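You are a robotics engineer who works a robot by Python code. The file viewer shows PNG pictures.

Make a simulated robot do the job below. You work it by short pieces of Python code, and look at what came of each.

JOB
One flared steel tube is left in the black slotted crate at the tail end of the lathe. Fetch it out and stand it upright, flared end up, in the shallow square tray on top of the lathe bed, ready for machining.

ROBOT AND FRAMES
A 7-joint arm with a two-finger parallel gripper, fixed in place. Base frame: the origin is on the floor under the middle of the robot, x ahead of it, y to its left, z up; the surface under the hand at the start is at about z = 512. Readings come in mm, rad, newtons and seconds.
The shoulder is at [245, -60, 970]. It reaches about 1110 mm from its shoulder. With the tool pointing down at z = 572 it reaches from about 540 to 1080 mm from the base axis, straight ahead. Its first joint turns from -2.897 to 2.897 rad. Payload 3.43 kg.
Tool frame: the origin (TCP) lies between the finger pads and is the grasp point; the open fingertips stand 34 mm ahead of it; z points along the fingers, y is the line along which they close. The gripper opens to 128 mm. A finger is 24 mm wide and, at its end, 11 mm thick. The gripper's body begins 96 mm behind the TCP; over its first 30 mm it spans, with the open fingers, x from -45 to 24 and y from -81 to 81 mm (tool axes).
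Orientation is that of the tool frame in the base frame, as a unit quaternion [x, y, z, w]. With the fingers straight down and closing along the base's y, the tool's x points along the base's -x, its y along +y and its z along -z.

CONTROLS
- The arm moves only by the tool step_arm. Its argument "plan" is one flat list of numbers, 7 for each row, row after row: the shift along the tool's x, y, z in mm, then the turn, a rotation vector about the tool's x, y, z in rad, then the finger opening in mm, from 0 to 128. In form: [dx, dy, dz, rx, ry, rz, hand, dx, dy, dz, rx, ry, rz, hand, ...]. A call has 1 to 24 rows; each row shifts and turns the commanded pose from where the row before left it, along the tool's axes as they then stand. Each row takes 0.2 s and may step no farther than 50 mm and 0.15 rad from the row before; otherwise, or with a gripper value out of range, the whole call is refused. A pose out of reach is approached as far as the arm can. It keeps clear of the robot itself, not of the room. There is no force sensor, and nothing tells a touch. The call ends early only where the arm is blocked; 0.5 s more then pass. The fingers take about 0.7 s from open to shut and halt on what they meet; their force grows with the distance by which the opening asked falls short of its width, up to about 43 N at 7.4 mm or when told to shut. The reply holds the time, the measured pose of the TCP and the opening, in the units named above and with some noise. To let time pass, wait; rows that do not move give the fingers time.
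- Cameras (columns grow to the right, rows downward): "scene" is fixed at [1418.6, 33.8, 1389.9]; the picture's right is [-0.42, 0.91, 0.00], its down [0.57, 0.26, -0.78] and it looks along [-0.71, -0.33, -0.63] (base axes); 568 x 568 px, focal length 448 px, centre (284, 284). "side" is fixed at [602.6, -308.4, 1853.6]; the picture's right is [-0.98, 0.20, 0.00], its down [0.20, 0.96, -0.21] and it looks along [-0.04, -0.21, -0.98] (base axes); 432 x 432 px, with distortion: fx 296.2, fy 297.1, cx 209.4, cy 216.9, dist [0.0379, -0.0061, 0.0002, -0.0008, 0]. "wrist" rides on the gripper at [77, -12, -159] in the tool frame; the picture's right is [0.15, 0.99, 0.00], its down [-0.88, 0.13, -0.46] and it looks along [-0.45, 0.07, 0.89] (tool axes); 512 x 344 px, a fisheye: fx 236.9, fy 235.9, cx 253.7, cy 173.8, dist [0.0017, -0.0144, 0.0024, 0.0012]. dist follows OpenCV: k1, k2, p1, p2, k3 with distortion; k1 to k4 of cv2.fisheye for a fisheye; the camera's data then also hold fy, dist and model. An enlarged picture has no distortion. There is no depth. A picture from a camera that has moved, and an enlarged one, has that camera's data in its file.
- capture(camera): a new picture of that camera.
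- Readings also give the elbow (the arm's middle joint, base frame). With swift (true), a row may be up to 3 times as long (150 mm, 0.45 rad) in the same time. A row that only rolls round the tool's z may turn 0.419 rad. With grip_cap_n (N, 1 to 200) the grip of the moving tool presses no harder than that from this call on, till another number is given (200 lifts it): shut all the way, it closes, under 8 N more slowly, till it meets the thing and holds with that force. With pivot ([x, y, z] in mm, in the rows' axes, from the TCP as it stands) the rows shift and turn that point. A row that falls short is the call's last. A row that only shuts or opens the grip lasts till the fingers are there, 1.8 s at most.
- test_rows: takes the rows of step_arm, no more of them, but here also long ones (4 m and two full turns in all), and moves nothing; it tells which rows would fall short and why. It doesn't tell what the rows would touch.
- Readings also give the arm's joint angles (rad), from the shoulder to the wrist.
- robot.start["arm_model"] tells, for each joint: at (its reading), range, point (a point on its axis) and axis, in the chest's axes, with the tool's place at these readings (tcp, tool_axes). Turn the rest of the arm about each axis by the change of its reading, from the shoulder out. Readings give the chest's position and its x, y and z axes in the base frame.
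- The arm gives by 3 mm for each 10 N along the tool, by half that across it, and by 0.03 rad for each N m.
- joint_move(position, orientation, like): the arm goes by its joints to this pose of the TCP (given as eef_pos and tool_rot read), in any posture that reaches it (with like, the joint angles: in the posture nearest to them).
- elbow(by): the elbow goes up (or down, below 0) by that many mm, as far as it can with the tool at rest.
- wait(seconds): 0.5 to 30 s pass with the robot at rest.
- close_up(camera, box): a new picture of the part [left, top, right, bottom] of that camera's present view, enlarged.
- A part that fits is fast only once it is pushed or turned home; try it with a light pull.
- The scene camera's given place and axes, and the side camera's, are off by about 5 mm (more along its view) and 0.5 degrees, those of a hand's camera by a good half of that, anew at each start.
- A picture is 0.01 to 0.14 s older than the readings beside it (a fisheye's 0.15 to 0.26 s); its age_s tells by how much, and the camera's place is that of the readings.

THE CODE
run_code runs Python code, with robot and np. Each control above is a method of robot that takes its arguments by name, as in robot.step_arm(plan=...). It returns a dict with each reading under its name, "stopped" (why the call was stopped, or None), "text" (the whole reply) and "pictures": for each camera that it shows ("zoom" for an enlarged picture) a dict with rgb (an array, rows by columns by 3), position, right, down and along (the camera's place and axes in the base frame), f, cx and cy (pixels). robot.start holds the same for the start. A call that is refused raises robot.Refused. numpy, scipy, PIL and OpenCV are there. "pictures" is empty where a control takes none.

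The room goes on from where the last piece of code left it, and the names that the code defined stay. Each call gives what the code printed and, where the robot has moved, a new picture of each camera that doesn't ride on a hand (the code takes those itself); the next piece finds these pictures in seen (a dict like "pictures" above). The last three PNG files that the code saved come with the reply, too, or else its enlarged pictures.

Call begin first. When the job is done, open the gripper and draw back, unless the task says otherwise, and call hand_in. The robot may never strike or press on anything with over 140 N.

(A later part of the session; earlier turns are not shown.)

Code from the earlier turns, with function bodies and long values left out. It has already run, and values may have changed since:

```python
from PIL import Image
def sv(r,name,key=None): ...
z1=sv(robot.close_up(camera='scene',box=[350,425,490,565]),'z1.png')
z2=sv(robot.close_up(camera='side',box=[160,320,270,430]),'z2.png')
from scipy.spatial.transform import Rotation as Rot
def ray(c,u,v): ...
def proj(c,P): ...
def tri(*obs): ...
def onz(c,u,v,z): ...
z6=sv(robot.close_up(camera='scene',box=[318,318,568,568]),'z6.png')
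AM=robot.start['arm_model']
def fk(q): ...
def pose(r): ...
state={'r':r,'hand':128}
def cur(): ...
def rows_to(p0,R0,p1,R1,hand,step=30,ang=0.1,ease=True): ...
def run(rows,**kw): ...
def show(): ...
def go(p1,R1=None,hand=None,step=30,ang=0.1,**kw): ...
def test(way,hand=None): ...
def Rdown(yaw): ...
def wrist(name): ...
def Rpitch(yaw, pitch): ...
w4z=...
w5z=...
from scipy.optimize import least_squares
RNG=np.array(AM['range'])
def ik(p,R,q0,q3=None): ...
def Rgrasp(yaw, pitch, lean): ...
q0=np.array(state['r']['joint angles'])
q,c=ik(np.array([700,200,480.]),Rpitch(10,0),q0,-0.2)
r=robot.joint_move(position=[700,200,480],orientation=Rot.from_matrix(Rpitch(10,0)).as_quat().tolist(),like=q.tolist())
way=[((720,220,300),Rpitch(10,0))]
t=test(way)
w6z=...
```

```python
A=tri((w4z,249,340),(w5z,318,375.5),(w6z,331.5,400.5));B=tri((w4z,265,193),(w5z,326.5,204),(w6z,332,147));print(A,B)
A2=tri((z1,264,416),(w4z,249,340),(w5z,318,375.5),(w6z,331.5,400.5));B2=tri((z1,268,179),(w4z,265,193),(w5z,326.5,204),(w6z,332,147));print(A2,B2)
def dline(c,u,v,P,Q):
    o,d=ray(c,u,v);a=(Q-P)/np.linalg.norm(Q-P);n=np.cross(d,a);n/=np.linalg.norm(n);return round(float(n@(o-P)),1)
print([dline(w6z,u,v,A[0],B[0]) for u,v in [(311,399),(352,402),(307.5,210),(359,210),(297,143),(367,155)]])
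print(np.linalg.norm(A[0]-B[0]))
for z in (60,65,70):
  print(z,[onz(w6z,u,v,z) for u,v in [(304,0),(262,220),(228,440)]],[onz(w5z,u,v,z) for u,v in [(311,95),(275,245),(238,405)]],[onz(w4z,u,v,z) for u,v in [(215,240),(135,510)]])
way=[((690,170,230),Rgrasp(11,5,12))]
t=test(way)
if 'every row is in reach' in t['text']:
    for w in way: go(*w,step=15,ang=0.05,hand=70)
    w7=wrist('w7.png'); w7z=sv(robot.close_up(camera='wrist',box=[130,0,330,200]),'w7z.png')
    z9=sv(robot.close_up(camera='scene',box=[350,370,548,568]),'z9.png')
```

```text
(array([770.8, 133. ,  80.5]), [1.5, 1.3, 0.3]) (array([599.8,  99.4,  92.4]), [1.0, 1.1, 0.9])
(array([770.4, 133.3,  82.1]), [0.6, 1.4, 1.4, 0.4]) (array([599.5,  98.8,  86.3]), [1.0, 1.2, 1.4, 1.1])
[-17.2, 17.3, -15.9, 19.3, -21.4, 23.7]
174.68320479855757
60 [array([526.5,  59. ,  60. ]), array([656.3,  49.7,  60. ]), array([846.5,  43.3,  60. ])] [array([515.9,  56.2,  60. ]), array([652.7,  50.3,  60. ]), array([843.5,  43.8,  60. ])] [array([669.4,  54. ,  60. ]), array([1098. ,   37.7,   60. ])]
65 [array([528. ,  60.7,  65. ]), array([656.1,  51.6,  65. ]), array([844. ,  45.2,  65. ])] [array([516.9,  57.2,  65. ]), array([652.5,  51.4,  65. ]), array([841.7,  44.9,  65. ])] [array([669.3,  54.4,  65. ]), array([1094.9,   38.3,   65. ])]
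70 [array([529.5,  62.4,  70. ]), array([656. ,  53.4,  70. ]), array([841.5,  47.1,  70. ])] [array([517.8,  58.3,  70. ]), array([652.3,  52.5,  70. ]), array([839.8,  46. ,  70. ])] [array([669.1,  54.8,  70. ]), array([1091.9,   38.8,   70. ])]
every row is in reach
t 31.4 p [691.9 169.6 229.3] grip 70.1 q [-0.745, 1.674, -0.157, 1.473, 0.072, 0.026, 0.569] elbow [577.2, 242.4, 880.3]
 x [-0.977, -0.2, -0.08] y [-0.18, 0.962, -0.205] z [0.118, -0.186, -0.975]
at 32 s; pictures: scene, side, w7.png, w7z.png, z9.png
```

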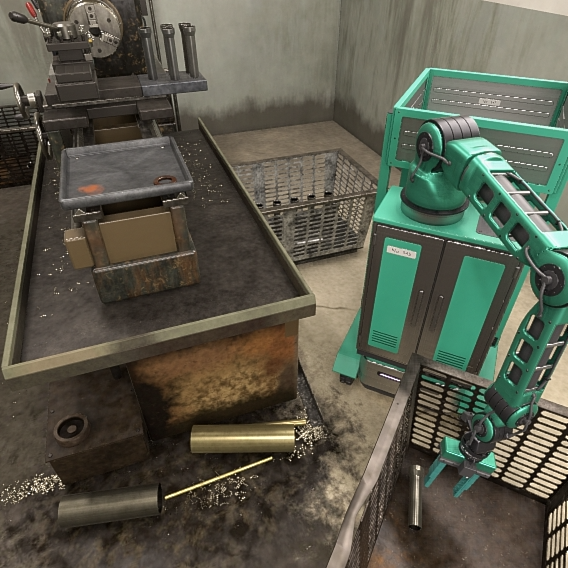

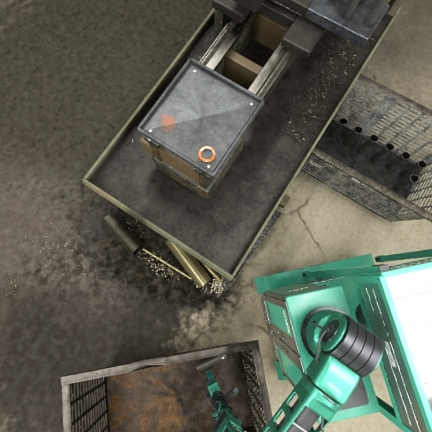

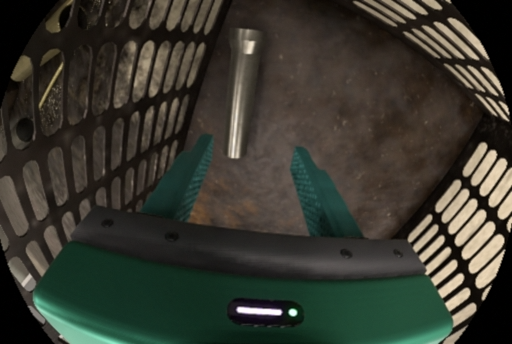

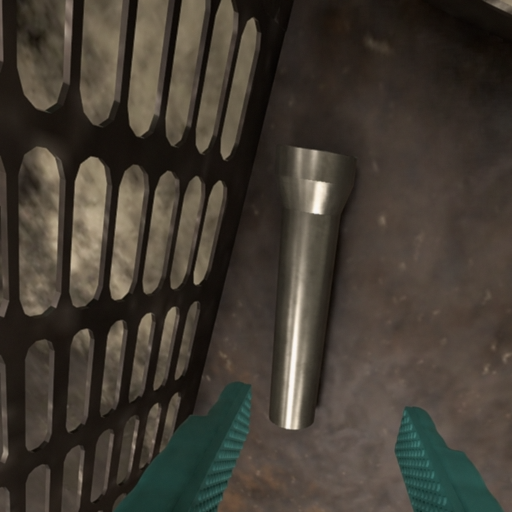

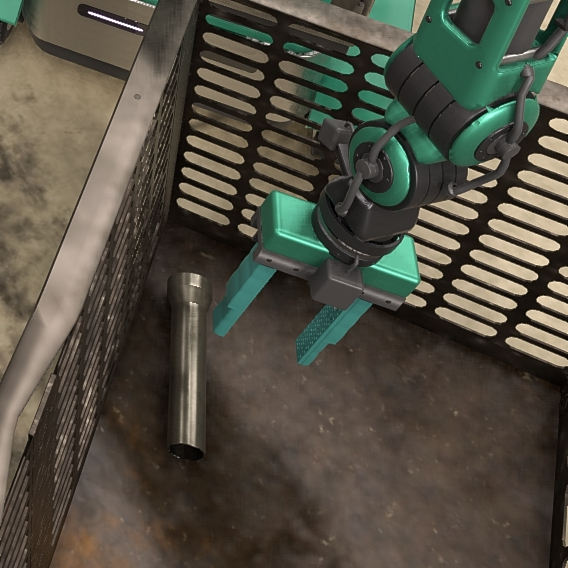

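```python
from PIL import ImageDraw
def overlay(c,segs,name,scale=1):
    im=Image.fromarray(c['rgb']).resize((c['rgb'].shape[1]*scale,c['rgb'].shape[0]*scale),Image.LANCZOS);d=ImageDraw.Draw(im)
    for s in segs:
        uv=(proj(c,s)+0.5)*scale
        d.line([tuple(x) for x in uv],fill=(255,0,0),width=1)
    im.save(name)
def fingers(p,R,g):
    out=[]
    for s in (-1,1):
        loop=[(12,s*g/2,34),(12,s*(g/2+11),34),(-12,s*(g/2+11),34),(-12,s*g/2,34),(12,s*g/2,34),(12,s*g/2,-20)]
        out.append([p+R@np.array(x) for x in loop])
    return out
p7,R7=cur()
overlay(w7z,fingers(p7,R7,70.1),'o1.png',2)
overlay(z9,fingers(p7,R7,70.1),'o2.png',2)
go((700,290,200),Rgrasp(11,5,12),step=20)
w8=wrist('w8.png'); w8z=sv(robot.close_up(camera='wrist',box=[50,0,250,200]),'w8z.png')
import os,time
for n in ('o1.png','o2.png'): Image.open(n).save(n)
def Rplace(heading,down): # fingers toward heading, pitched down; camera (tool x) up
    return Rpitch(heading,90-down)@Rot.from_euler('z',180,degrees=True).as_matrix()
for h in (-45,-60,-75,-90):
  for q7 in (2.5,-2.5):
    for q3 in (-0.4,0,0.4):
        q,c=ik(np.array([500,-890,935.]),Rplace(h,8),np.array([1.5,0.7,0,1.6,0,-0.6,q7]),q3)
        if c<1e-3: print(h,q3,np.round(q,2).tolist())
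```

```text
t 34.2 p [700.4 290.6 200.4] grip 70.1 q [-0.845, 1.785, -0.086, 1.112, 0.159, 0.293, 0.618] elbow [537.2, 260.7, 830.8]
 x [-0.974, -0.209, -0.088] y [-0.186, 0.959, -0.215] z [0.129, -0.193, -0.973]
-45 -0.4 [1.32, 0.92, -0.4, 1.51, -1.04, -0.6, 2.68]
-45 0 [1.55, 0.89, 0.0, 1.54, -0.87, -0.46, 2.52]
-45 0.4 [1.78, 0.93, 0.4, 1.56, -0.69, -0.35, 2.34]
-60 -0.4 [1.16, 0.83, -0.4, 1.68, -0.6, -0.77, 2.95]
-60 0 [1.43, 0.8, 0.0, 1.69, -0.5, -0.7, 2.75]
-60 0.4 [1.69, 0.85, 0.4, 1.7, -0.38, -0.65, 2.54]
-75 0.4 [1.52, 0.8, 0.4, 1.73, 0.16, -0.8, 2.98]
-75 -0.4 [0.97, 0.81, -0.4, 1.74, 0.02, -0.78, -2.84]
-75 0 [1.17, 0.77, -0.1, 1.74, 0.08, -0.79, -3.0]
-90 -0.4 [0.82, 0.87, -0.4, 1.67, 0.49, -0.57, -2.46]
-90 0 [1.08, 0.82, 0.0, 1.66, 0.63, -0.65, -2.66]
-90 0.4 [1.33, 0.85, 0.4, 1.65, 0.75, -0.74, -2.85]
at 35 s; pictures: scene, side, w8z.png, o1.png, o2.png
```

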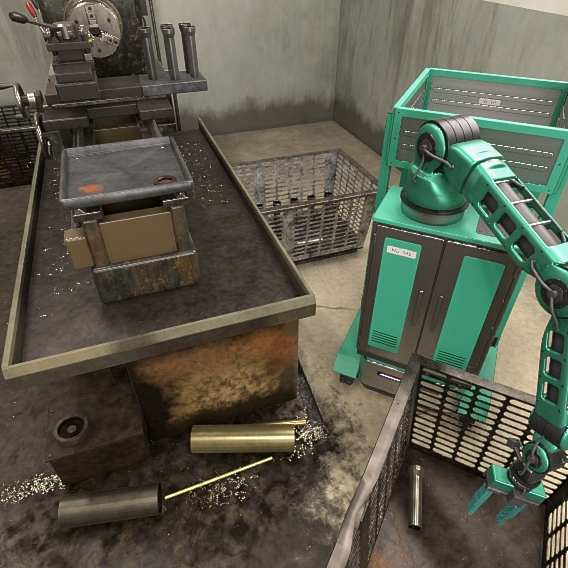

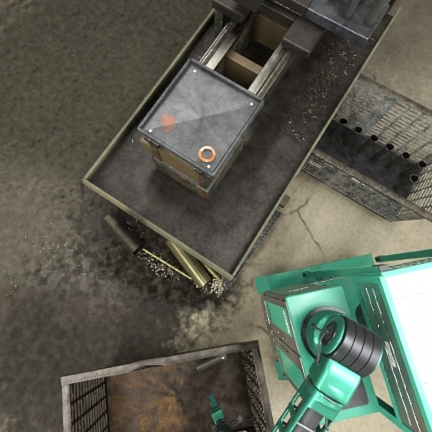

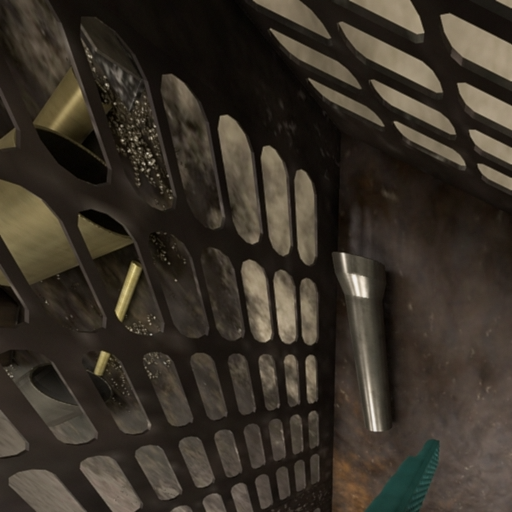

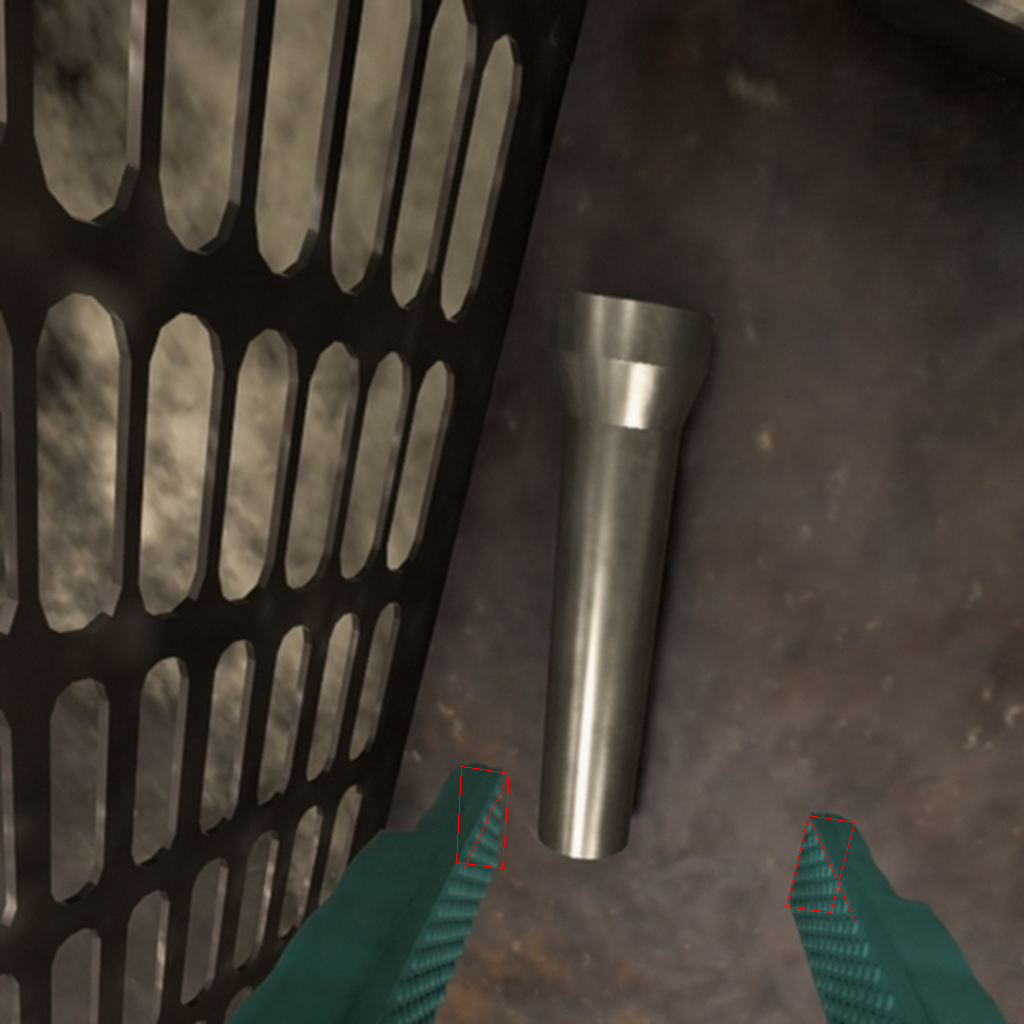

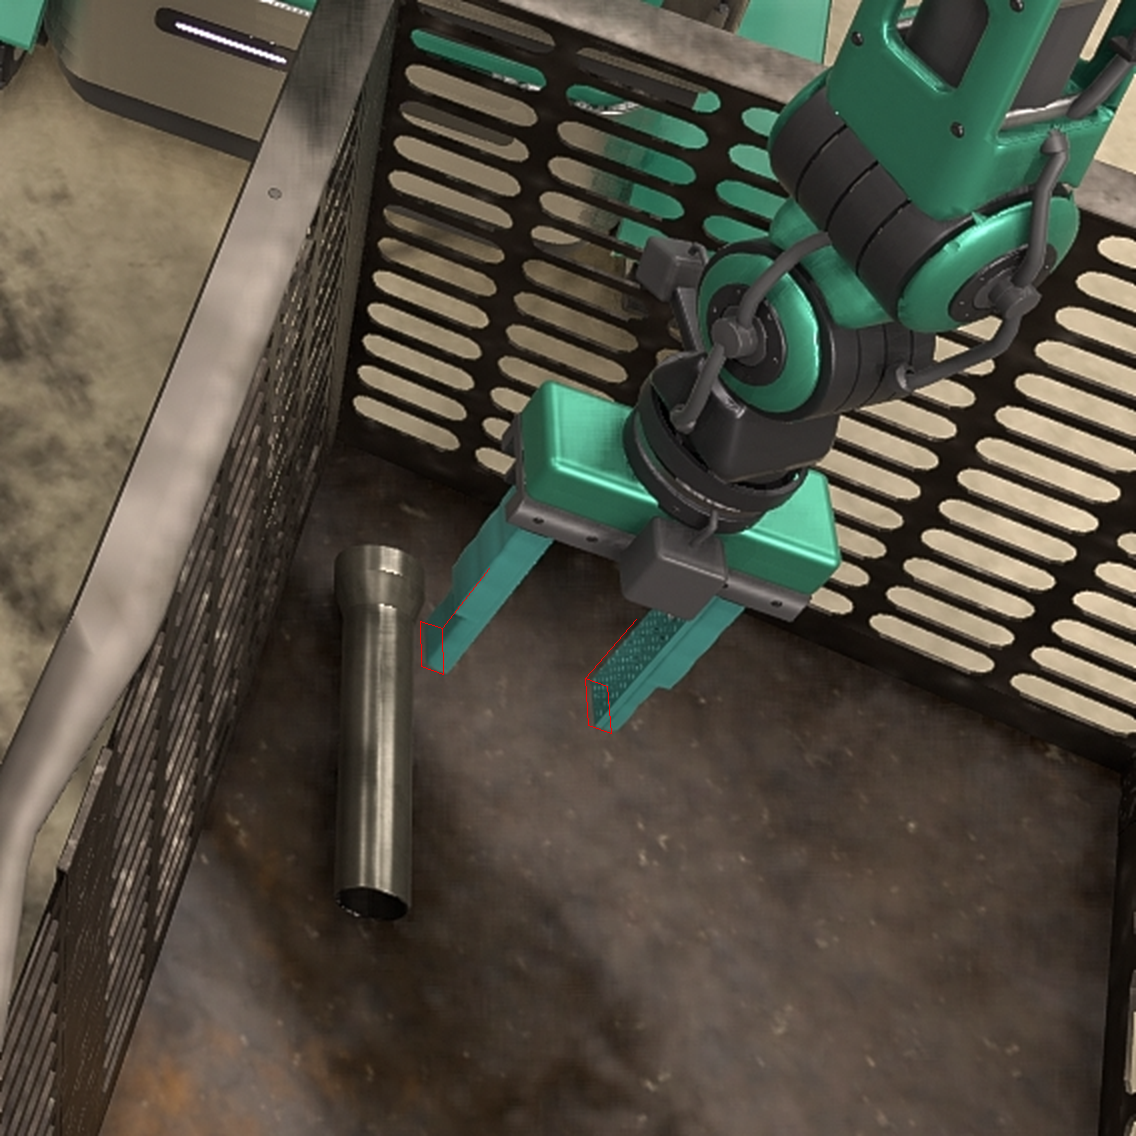

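```python
A=tri((z1,264,416),(w5z,318,375.5),(w6z,331.5,400.5),(w7z,292,421),(w8z,380.5,429));B=tri((z1,268,179),(w5z,326.5,204),(w6z,332,147),(w7z,317,153),(w8z,359.5,258));print(A,B)
print(tri((w7z,292,421),(w8z,380.5,429)),tri((w7z,317,153),(w8z,359.5,258)))
A=A[0];B=B[0];ax=(B-A)/np.linalg.norm(B-A);print(ax*100,np.degrees(np.arctan2(-ax[1],-ax[0])))
yawT=np.degrees(np.arctan2(-ax[1],-ax[0]))
G=A+ax*100
RG=Rgrasp(yawT,7,8)
PG=G-RG[:,2]*25.5
print(G,PG)
way=[(PG-RG[:,2]*60+np.array([0,25,20]),RG),(PG-RG[:,2]*60,RG),(PG,RG)]
t=test(way)
if 'every row is in reach' in t['text']:
    go(*way[0],step=20,hand=60)
    go(*way[1],step=8)
    w9=wrist('w9.png'); w9z=sv(robot.close_up(camera='wrist',box=[130,0,370,240]),'w9z.png')
    z9=sv(robot.close_up(camera='scene',box=[350,370,548,568]),'z9.png')
```

```text
(array([770. , 133.1,  80.5]), [0.9, 0.9, 0.7, 1.4, 1.6]) (array([598.1,  98. ,  84.9]), [2.0, 1.2, 0.2, 0.9, 1.7])
(array([772.7, 131.6,  75.7]), [1.1, 1.1]) (array([597. ,  97.3,  85. ]), [0.5, 0.5])
[-98.  -20.    2.5] 11.531864158078953
[672.1 113.1  83. ] [668.3 115.9 108. ]
every row is in reach
t 36.9 p [659.  148.  186.3] grip 60.0 q [-0.723, 1.761, -0.145, 1.501, 0.052, -0.166, 0.552] elbow [580.2, 225.0, 841.8]
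 x [-0.968, -0.217, -0.123] y [-0.199, 0.97, -0.139] z [0.15, -0.11, -0.983]
t 38.6 p [658.9 121.9 168.3] grip 60.0 q [-0.696, 1.808, -0.171, 1.475, 0.028, -0.19, 0.536] elbow [580.9, 214.7, 822.8]
 x [-0.968, -0.217, -0.123] y [-0.199, 0.97, -0.139] z [0.15, -0.11, -0.983]
at 39 s; pictures: scene, side, w9.png, w9z.png, z9.png
```

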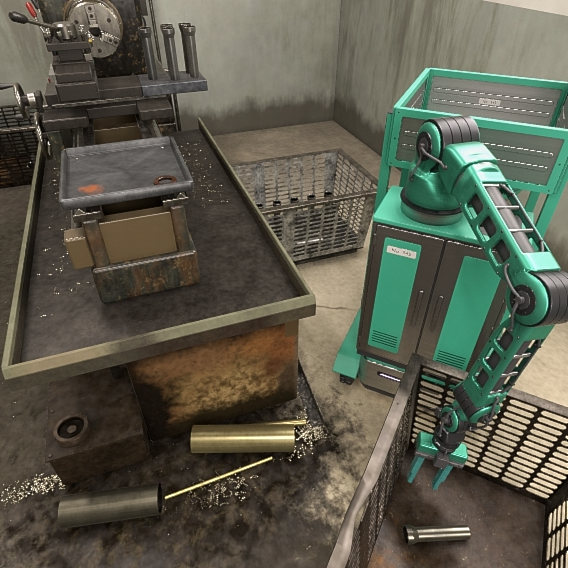

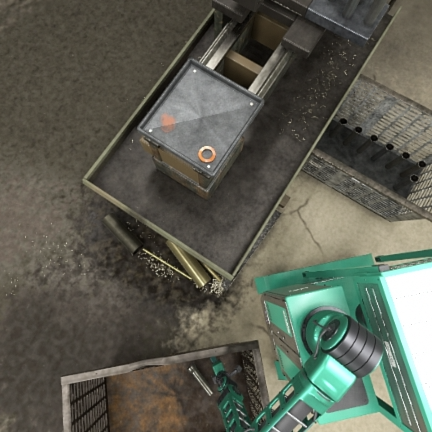

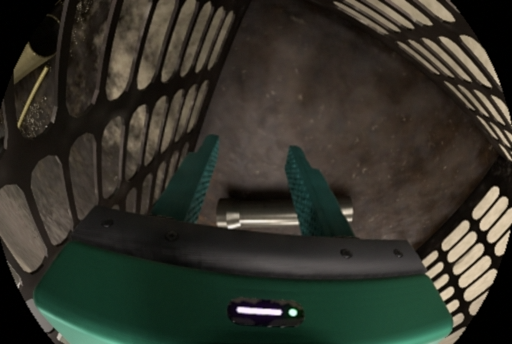

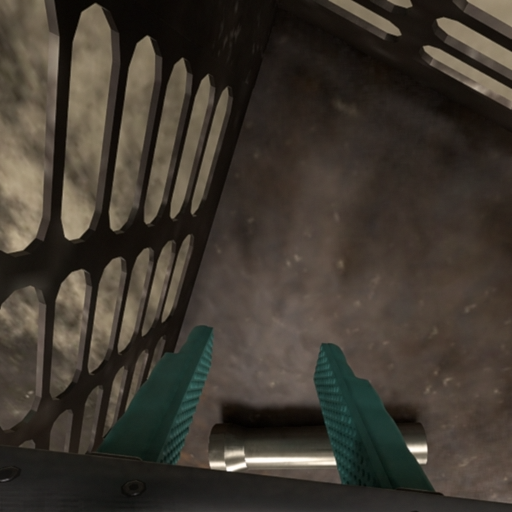

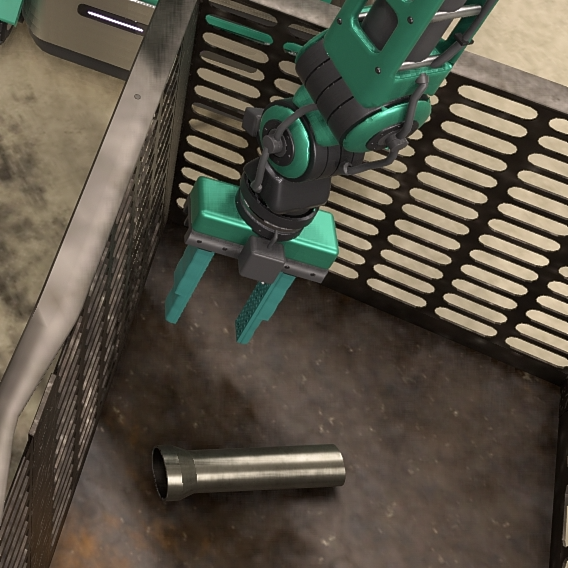

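```python
za=sv(robot.close_up(camera='scene',box=[380,470,490,568]),'za.png')
r=robot.wait(seconds=3);state['r']=r
zb=sv(robot.close_up(camera='scene',box=[380,470,490,568]),'zb.png')
zc=sv(robot.close_up(camera='side',box=[160,332,260,432]),'zc.png')
show()
```

```text
t 42.1 p [658.8 122.  168.4] grip 60.0 q [-0.698, 1.808, -0.171, 1.475, 0.028, -0.19, 0.536] elbow [580.9, 214.7, 822.8]
 x [-0.968, -0.217, -0.123] y [-0.199, 0.97, -0.139] z [0.15, -0.11, -0.983]
at 42 s; pictures: scene, side, za.png, zb.png, zc.png
```

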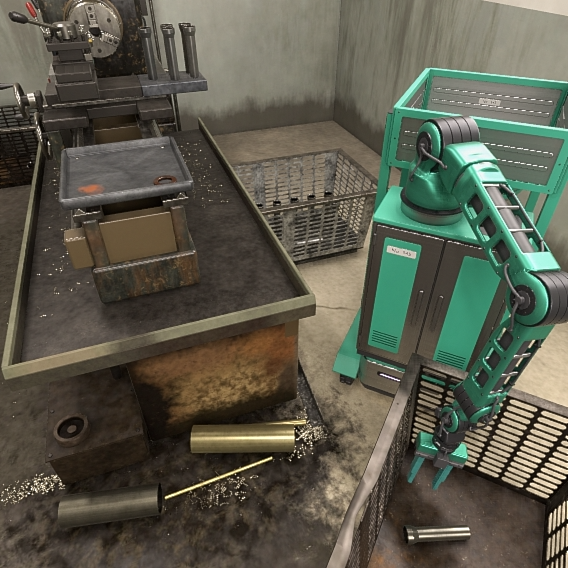

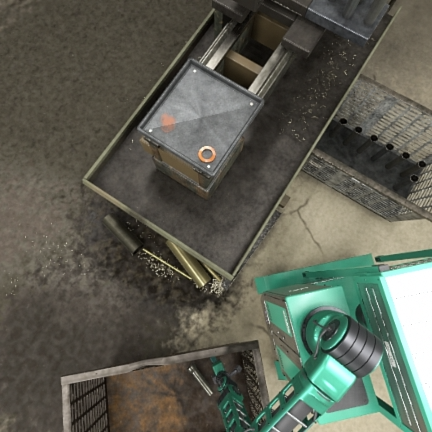

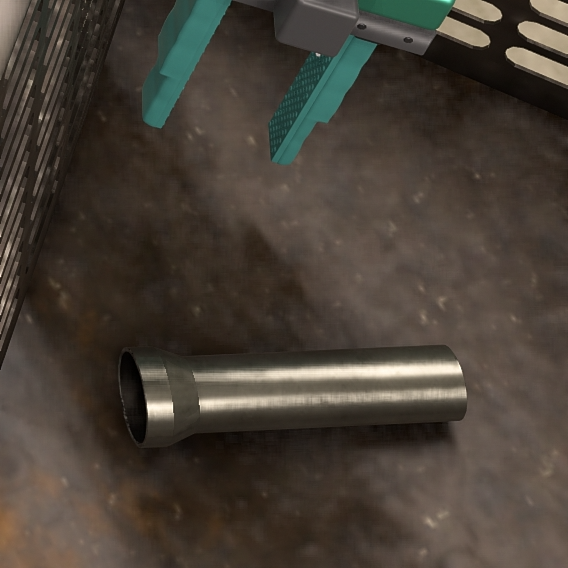

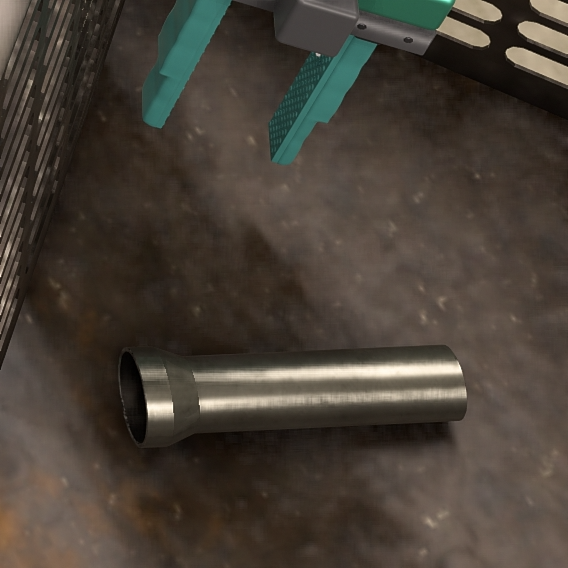

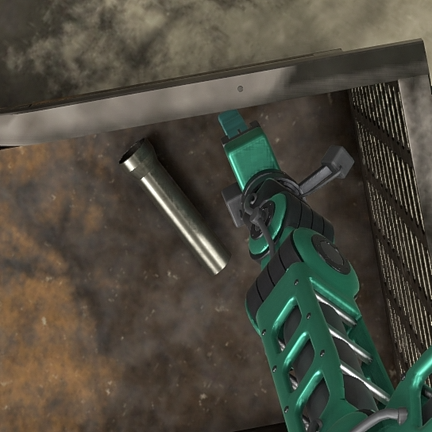

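```python
print('flare',onz(zb,133,397,85),onz(zc,132,151,85),onz(w9z,211,447,85))
print('plain',onz(zb,455,383,80),onz(zc,219,269,80),onz(w9z,426,443,80))
print('old: ',onz(z1,268,179,85),onz(z2,263,147,85),onz(z1,264,416,80),onz(z2,146,191,80))
B=onz(zb,133,397,85);A=onz(zb,455,383,80);ax=(B-A)/np.linalg.norm(B-A)
yawT=np.degrees(np.arctan2(-ax[1],-ax[0]));print(yawT,np.linalg.norm(B-A))
G=A+ax*100;print(G)
q0=np.array(state['r']['joint angles'])
for pitch in (0,10,15,20):
  for lean in (0,):
    for flip in (0,180):
        R=Rgrasp(yawT,pitch,lean)@Rot.from_euler('z',flip,degrees=True).as_matrix()
        qq=q0.copy();qq[6]=-1.5 if flip==0 else 1.5
        q,c=ik(G-R[:,2]*25,R,qq,-0.17);print(pitch,lean,flip,np.round(q,2).tolist(),round(c,4),fk(q)[2][4:6].round().tolist(),'cam',G-R[:,2]*25+R@np.array([95,-12,-159]))
```

```text
flare [801.8 114.6  85. ] [793.4 105.2  85. ] [801.4 106.8  85. ]
plain [719.8 269.3  80. ] [713.6 261.9  80. ] [715.1 267.3  80. ]
old:  [599.5  99.6  85. ] [588.1  99.   85. ] [769.4 134.   80. ] [760.5 122.6  80. ]
117.89839837119895 175.18091188598692
[766.6 181.   82.9]
0 0 0 [-0.48, 2.06, -0.13, 0.7, -0.13, 0.37, -1.47] 0.0004 [[739.0, 163.0, 441.0], [765.0, 180.0, 361.0]] cam [821.7 102.6 266.9]
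0 0 180 [-0.48, 2.06, -0.13, 0.7, -0.13, 0.37, 1.67] 0.0004 [[739.0, 163.0, 441.0], [765.0, 180.0, 361.0]] cam [711.6 259.3 266.9]
10 0 0 [-0.34, 2.06, -0.05, 0.69, -0.23, 0.39, -1.61] 0.0044 [[759.0, 111.0, 440.0], [783.0, 138.0, 362.0]] cam [836.   75.7 247.6]
10 0 180 [-0.34, 2.06, -0.05, 0.69, -0.23, 0.39, 1.54] 0.0044 [[759.0, 111.0, 440.0], [783.0, 138.0, 362.0]] cam [727.2 229.8 280.6]
15 0 0 [-0.27, 2.06, 0.01, 0.7, -0.26, 0.41, -1.69] 0.0128 [[765.0, 87.0, 439.0], [789.0, 117.0, 362.0]] cam [842.4  63.4 236. ]
15 0 180 [-0.27, 2.06, 0.01, 0.7, -0.26, 0.41, 1.46] 0.0128 [[765.0, 87.0, 439.0], [789.0, 117.0, 362.0]] cam [735.4 214.4 285.2]
20 0 0 [-0.21, 2.06, 0.06, 0.71, -0.28, 0.43, -1.76] 0.0303 [[768.0, 64.0, 438.0], [793.0, 98.0, 363.0]] cam [848.4  52.1 223.3]
20 0 180 [-0.21, 2.06, 0.06, 0.71, -0.28, 0.43, 1.38] 0.0302 [[768.0, 64.0, 438.0], [793.0, 98.0, 363.0]] cam [743.7 198.6 288.2]
at 42 s; pictures: none, as the robot has not moved
```

```python
B=np.array([801.5,112,85.]);A=np.array([718,268,80.]);ax=(B-A)/np.linalg.norm(B-A)
yawT=np.degrees(np.arctan2(-ax[1],-ax[0]));G=A+ax*100
RG=Rgrasp(yawT,5,3);PG=G-RG[:,2]*24;print(PG,RG[:,2]*100)
p,R=cur()
way=[(np.array([680,200,250.]),R),(np.array([750,210,250.]),Rgrasp(yawT,5,3)),(PG-RG[:,2]*80,RG),(PG+RG[:,2]*4,RG)]
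t=test(way)
if 'every row is in reach' in t['text']:
    go(*way[0],step=20)
    go(*way[1],step=20,ang=0.12)
    w10=wrist('w10.png'); w10z=sv(robot.close_up(camera='wrist',box=[130,0,370,240]),'w10z.png')
    z9=sv(robot.close_up(camera='scene',box=[350,370,548,568]),'z9.png')
```

```text
[765.1 177.4 106.7] [  0.5  10.1 -99.5]
every row is in reach
t 44.2 p [679.9 200.7 248.5] grip 60.0 q [-0.77, 1.623, -0.133, 1.55, 0.063, -0.07, 0.572] elbow [574.4, 253.4, 905.8]
 x [-0.968, -0.217, -0.123] y [-0.199, 0.97, -0.139] z [0.15, -0.11, -0.983]
t 48.2 p [749.6 209.  249.4] grip 60.0 q [-0.834, 1.773, -0.677, 1.304, -0.709, -0.084, -1.066] elbow [557.2, 249.9, 848.0]
 x [0.475, -0.875, -0.091] y [-0.88, -0.472, -0.048] z [-0.001, 0.103, -0.995]
at 49 s; pictures: scene, side, w10.png, w10z.png, z9.png
```

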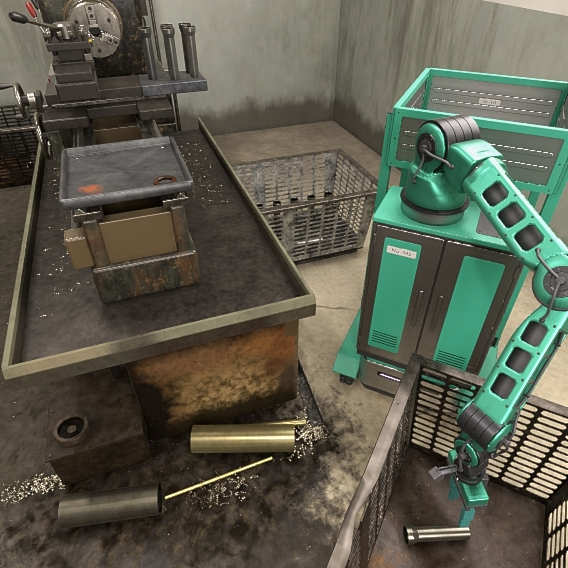

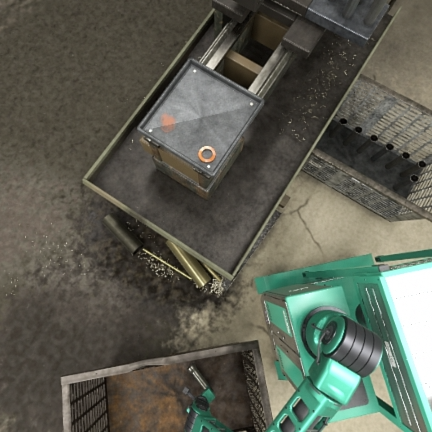

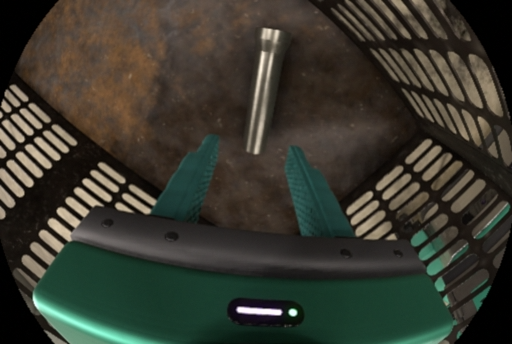

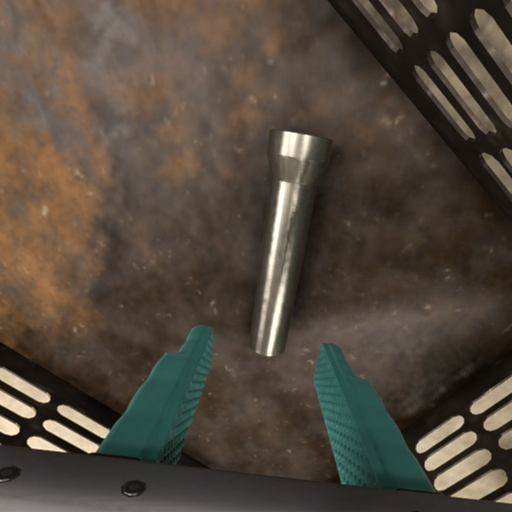

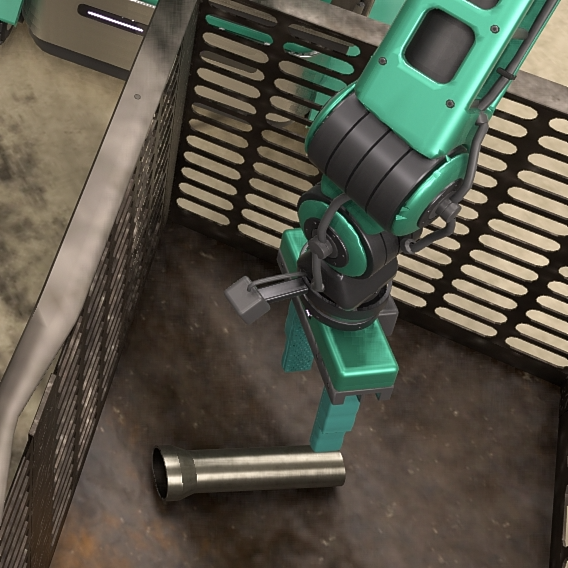

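```python
Bt=tri((zb,133,397),(w10z,301.5,135.5),(w9z,211,447));At=tri((zb,455,383),(w10z,267,348),(w9z,426,443));print(Bt,At)
print(onz(w10z,301.5,135.5,85),onz(w10z,267,348,80))
B=onz(w10z,301.5,135.5,85);A=onz(w10z,267,348,80);ax=(B-A)/np.linalg.norm(B-A)
yawT=np.degrees(np.arctan2(-ax[1],-ax[0]));G=A+ax*100
RG=Rgrasp(yawT,5,3);PG=G-RG[:,2]*24;print(yawT,G,PG)
way=[(PG-RG[:,2]*80,RG),(PG-RG[:,2]*48,RG),(PG+RG[:,2]*4,RG)]
t=test(way)
if 'every row is in reach' in t['text']:
    go(*way[0],step=15,hand=70)
    go(*way[1],step=10)
    w11=wrist('w11.png'); w11z=sv(robot.close_up(camera='wrist',box=[130,0,370,240]),'w11z.png')
    z9=sv(robot.close_up(camera='scene',box=[380,458,490,568]),'z9.png')
```

```text
(array([801.3, 112.1,  84.8]), [2.5, 2.8, 5.3]) (array([717.6, 270. ,  76. ]), [0.1, 0.1, 0.0])
[800.8 114.9  85. ] [718.5 268.2  80. ]
118.21104774682861 [765.8 180.1  82.9] [765.7 177.7 106.7]
every row is in reach
t 50.6 p [764.7 171.4 186.5] grip 70.0 q [-0.733, 1.911, -0.684, 1.11, -0.675, -0.068, -1.047] elbow [574.5, 202.0, 784.8]
 x [0.474, -0.876, -0.086] y [-0.88, -0.471, -0.051] z [0.004, 0.1, -0.995]
t 52.3 p [767.2 172.5 154.4] grip 70.0 q [-0.693, 1.979, -0.667, 0.981, -0.641, -0.023, -1.018] elbow [573.1, 179.9, 757.1]
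 x [0.474, -0.876, -0.086] y [-0.88, -0.471, -0.051] z [0.004, 0.1, -0.995]
at 53 s; pictures: scene, side, w11.png, w11z.png, z9.png
```

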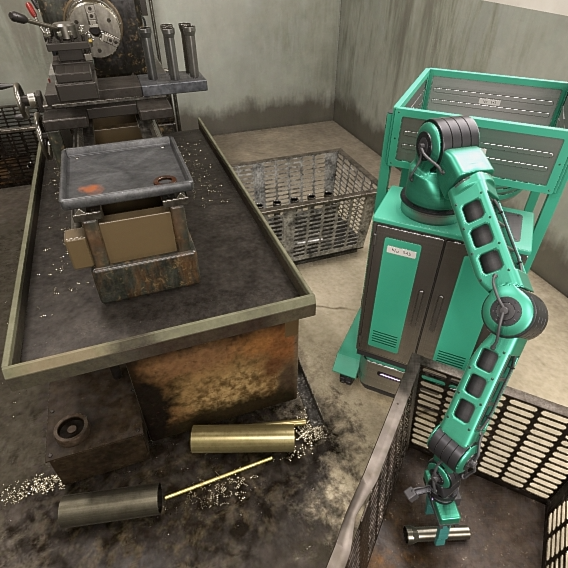

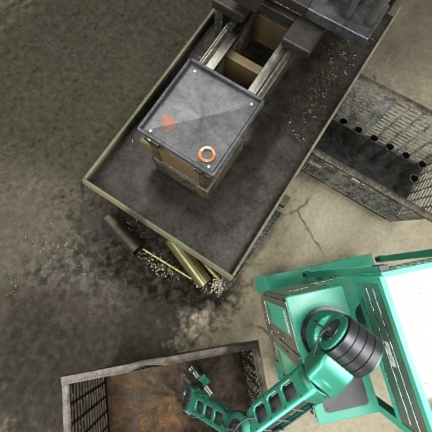

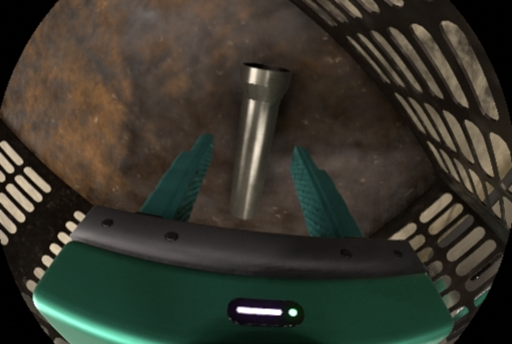

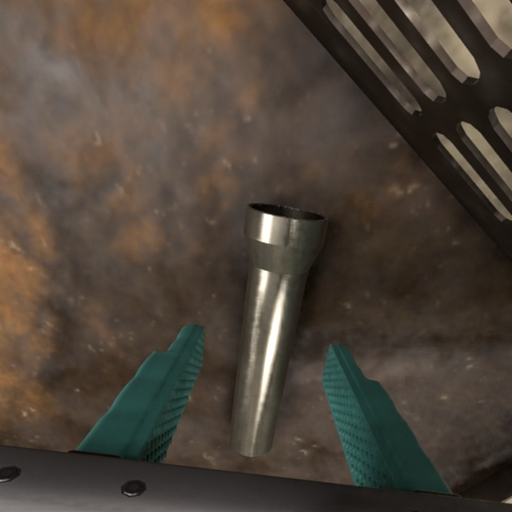

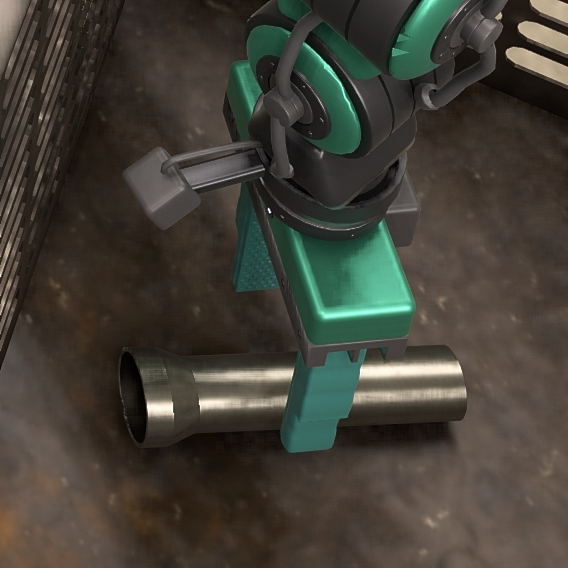

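```python
Bt=tri((zb,133,397),(w10z,301.5,135.5),(w11z,287,212));At=tri((zb,455,383),(w10z,267,348),(w11z,251,448));print(Bt,At)
p,R=cur();print(R.T@(onz(w11z,287,212,85)-p),R.T@(onz(w11z,251,448,80)-p))
PG=G-RG[:,2]*22.5
go(PG-RG[:,2]*15,RG,step=8,hand=64)
go(PG,RG,step=5)
w12=wrist('w12.png'); w12z=sv(robot.close_up(camera='wrist',box=[130,20,370,260]),'w12z.png')
z9=sv(robot.close_up(camera='scene',box=[380,458,490,568]),'z9.png')
print(PG)
```

```text
(array([801.3, 114.3,  83.4]), [0.4, 0.7, 1.1]) (array([718.7, 268.8,  81.8]), [1.9, 1.2, 2.4])
[74.3  0.6 63.3] [-105.2    2.4   83.8]
t 54.5 p [765.1 176.5 120.9] grip 64.0 q [-0.604, 2.03, -0.529, 0.848, -0.518, 0.082, -1.107] elbow [579.5, 145.0, 736.1]
 x [0.473, -0.877, -0.084] y [-0.881, -0.469, -0.059] z [0.012, 0.102, -0.995]
t 56.0 p [765.6 175.2 105.1] grip 64.0 q [-0.424, 2.019, -0.127, 0.806, -0.208, 0.244, -1.527] elbow [602.9, 95.8, 734.9]
 x [0.476, -0.875, -0.091] y [-0.879, -0.474, -0.051] z [0.001, 0.104, -0.995]
[765.7 177.9 105.3]
at 57 s; pictures: scene, side, w12.png, w12z.png, z9.png
```

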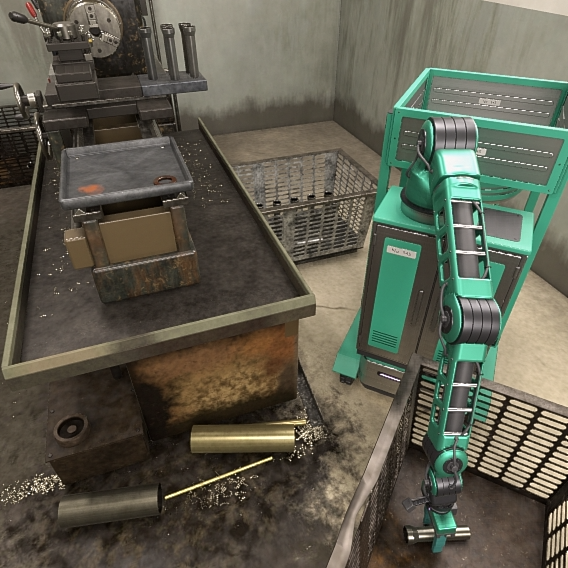

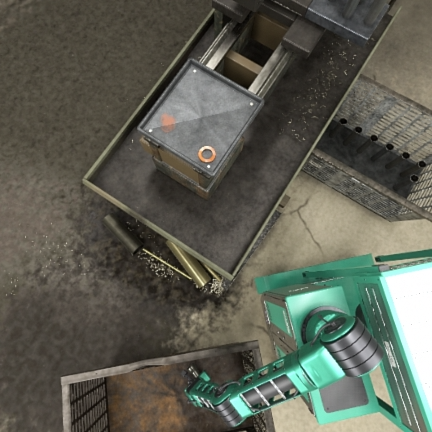

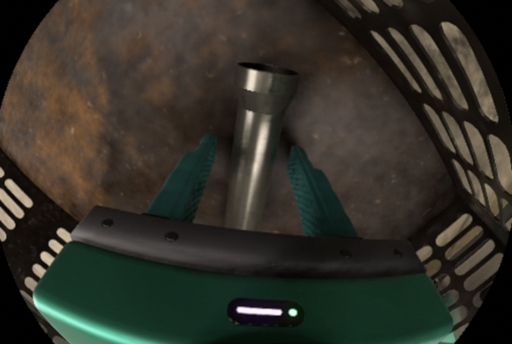

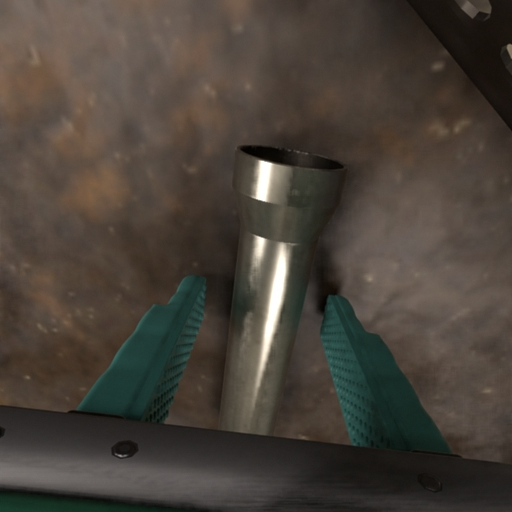

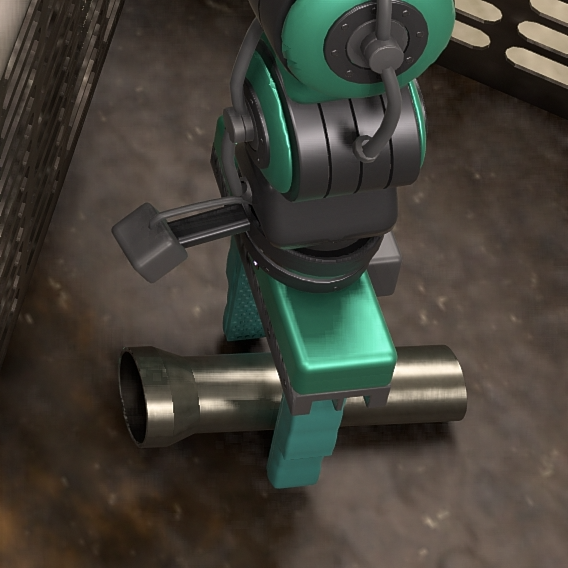

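```python
run([[0,0,0,0,0,0,44]])
run([[0,0,0,0,0,0,0],[0,0,0,0,0,0,0],[0,0,0,0,0,0,0]]);state['hand']=0;show()
pg,Rg=cur()
w13=wrist('w13.png'); w13z=sv(robot.close_up(camera='wrist',box=[130,20,370,260]),'w13z.png')
if 30<state['r']['grip_width']<38:
    go(pg+np.array([0,3,40]),step=6)
    w14=wrist('w14.png'); w14z=sv(robot.close_up(camera='wrist',box=[130,20,370,260]),'w14z.png')
    z10=sv(robot.close_up(camera='scene',box=[380,458,490,568]),'z10.png')
    Image.open('w13z.png').save('w13z.png')
```

```text
t 58.5 p [765.9 175.2 105.1] grip 35.0 q [-0.424, 2.021, -0.131, 0.799, -0.209, 0.255, -1.525] elbow [607.1, 95.1, 731.5]
 x [0.478, -0.874, -0.09] y [-0.878, -0.475, -0.046] z [-0.002, 0.101, -0.995]
t 61.1 p [766.1 180.  145.2] grip 35.0 q [-0.449, 1.899, -0.138, 0.99, -0.22, 0.187, -1.525] elbow [623.0, 116.1, 783.7]
 x [0.476, -0.875, -0.089] y [-0.879, -0.474, -0.044] z [-0.003, 0.1, -0.995]
at 62 s; pictures: scene, side, w14z.png, z10.png, w13z.png
```

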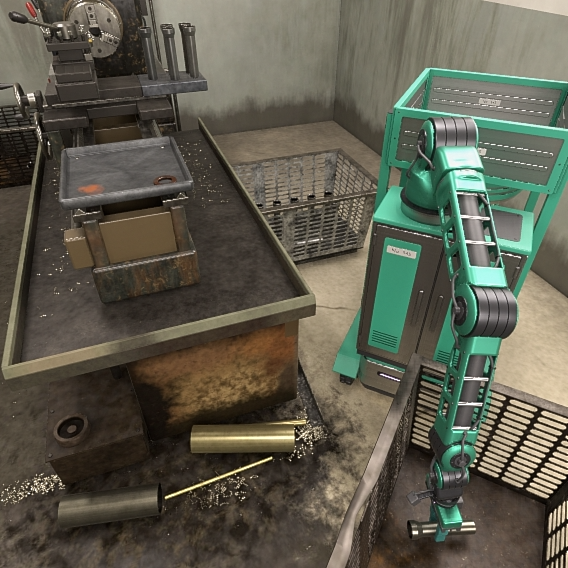

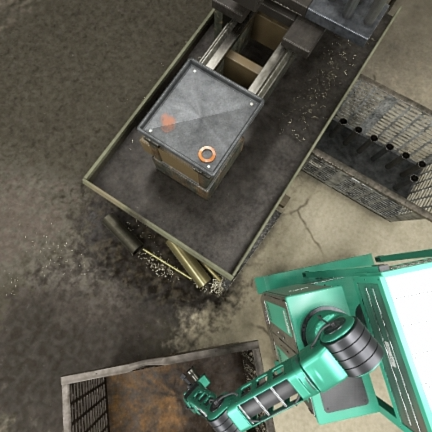

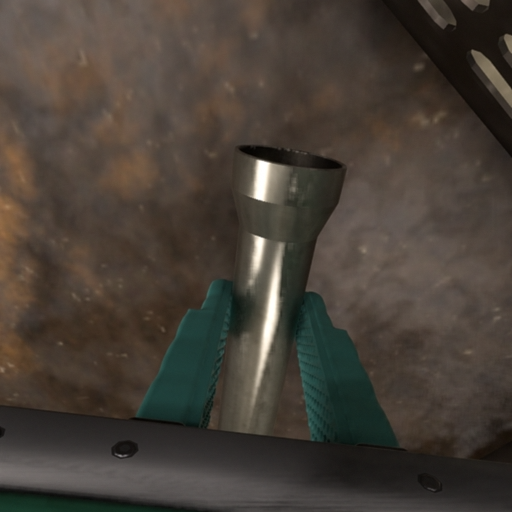

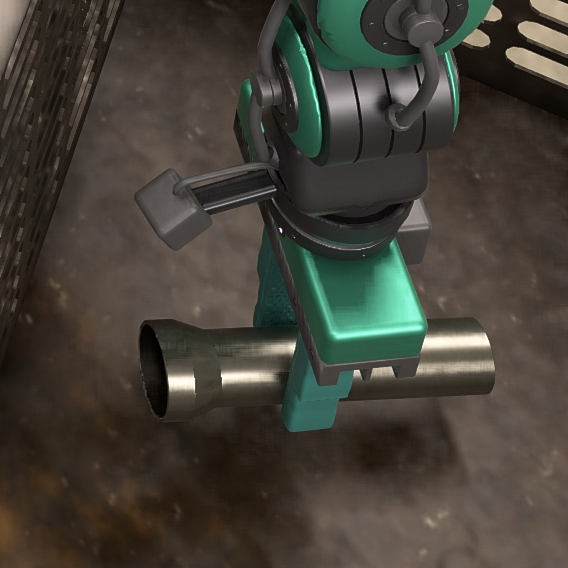

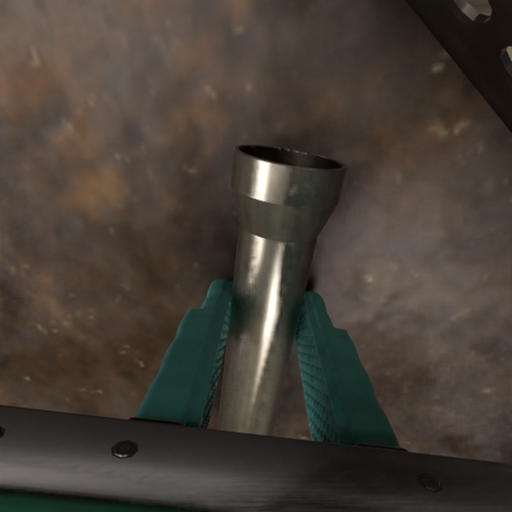

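```python
Bt_=np.array([801.3,114.3,84.7]);At_=np.array([718.6,268.5,80.])
Bh=Rg.T@(Bt_-pg);Ah=Rg.T@(At_-pg);print('in hand',Bh,Ah)
p,R=cur()
way=[(np.array([755,215,260.]),R),(np.array([745,210,560.]),R),(np.array([770,100,760.]),R)]
t=test(way)
if 'every row is in reach' in t['text']:
    for w in way:
        r=go(*w,step=22)
        if r['stopped']:break
    w15=wrist('w15.png'); w15z=sv(robot.close_up(camera='wrist',box=[130,20,370,260]),'w15z.png')
axh=(Bh-Ah)/np.linalg.norm(Bh-Ah);print(np.round(axh,4).tolist(),np.degrees(np.arctan2(-axh[2],axh[0])))
qa=np.array(state['r']['joint angles'])
qb,c=ik(np.array([505,-820,1060.]),Rplace(-90,6.5),np.array([1.08,0.82,0,1.66,0.63,-0.65,-2.66]),-0.1);print(np.round(qb,2).tolist(),c)
for s in np.linspace(0,1,9):
    pp,RR,pts=fk(qa+(qb-qa)*s);print(pp,np.round(RR[:,0],2).tolist(),np.round(RR[:,2],2).tolist(),pts[3],pts[5])
```

```text
in hand [72.  -1.2 14. ] [-101.9   -1.6   34.6]
every row is in reach
t 63.6 p [756.  215.  259.7] grip 35.0 q [-0.527, 1.613, -0.133, 1.367, -0.216, 0.099, -1.503] elbow [639.8, 163.5, 908.6]
 x [0.476, -0.875, -0.089] y [-0.879, -0.474, -0.044] z [-0.003, 0.1, -0.995]
t 67.2 p [743.3 207.4 560.4] grip 35.0 q [-0.567, 0.965, -0.178, 1.915, -0.237, 0.208, -1.545] elbow [585.5, 146.7, 1194.4]
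 x [0.476, -0.875, -0.089] y [-0.879, -0.474, -0.044] z [-0.003, 0.1, -0.995]
t 70.2 p [768.4 100.4 761. ] grip 35.0 q [-0.447, 0.565, -0.298, 2.016, -0.298, 0.531, -1.716] elbow [500.2, 51.7, 1334.8]
 x [0.476, -0.875, -0.089] y [-0.879, -0.474, -0.044] z [-0.003, 0.1, -0.995]
[0.9931, 0.0026, -0.1172] 6.7333937600915625
[0.94, 0.55, -0.1, 1.83, 0.64, -0.54, -2.65] 1.3857495268366708e-30
[756.7  99.7 771.3] [0.48, -0.87, -0.08] [0.01, 0.1, -0.99] [ 500.3   49.  1333.1] [ 754.3   74.2 1021. ]
[826.8  -5.6 780. ] [0.39, -0.92, 0.05] [0.19, 0.03, -0.98] [ 514.6    4.3 1333.4] [ 777.9  -13.8 1026.1]
[ 872.  -131.   797.9] [0.28, -0.94, 0.2] [0.34, -0.1, -0.93] [ 521.2  -42.1 1333.7] [ 785.7 -105.8 1032.2]
[ 886.6 -268.6  824.8] [0.15, -0.91, 0.37] [0.44, -0.28, -0.86] [ 519.8  -88.8 1334.1] [ 776.9 -198.7 1039.4]
[ 867.7 -409.   860.1] [0.03, -0.84, 0.55] [0.46, -0.48, -0.75] [ 510.6 -134.6 1334.4] [ 751.5 -289.4 1047.6]
[ 815.5 -542.6  902.7] [-0.07, -0.7, 0.71] [0.42, -0.67, -0.61] [ 493.8 -178.1 1334.8] [ 710.1 -374.7 1056.7]
[ 733.4 -660.1  951.4] [-0.12, -0.51, 0.85] [0.32, -0.83, -0.46] [ 470.  -218.  1335.1] [ 654.  -451.7 1066.5]
[ 627.2 -754.2 1004.4] [-0.1, -0.31, 0.95] [0.17, -0.94, -0.29] [ 439.8 -253.3 1335.5] [ 584.8 -517.8 1077.2]
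[ 505. -820. 1060.] [-0.0, -0.11, 0.99] [0.0, -0.99, -0.11] [ 404.2 -283.  1335.9] [ 505.  -570.6 1088.4]
at 71 s; pictures: scene, side, w15.png, w15z.png
```

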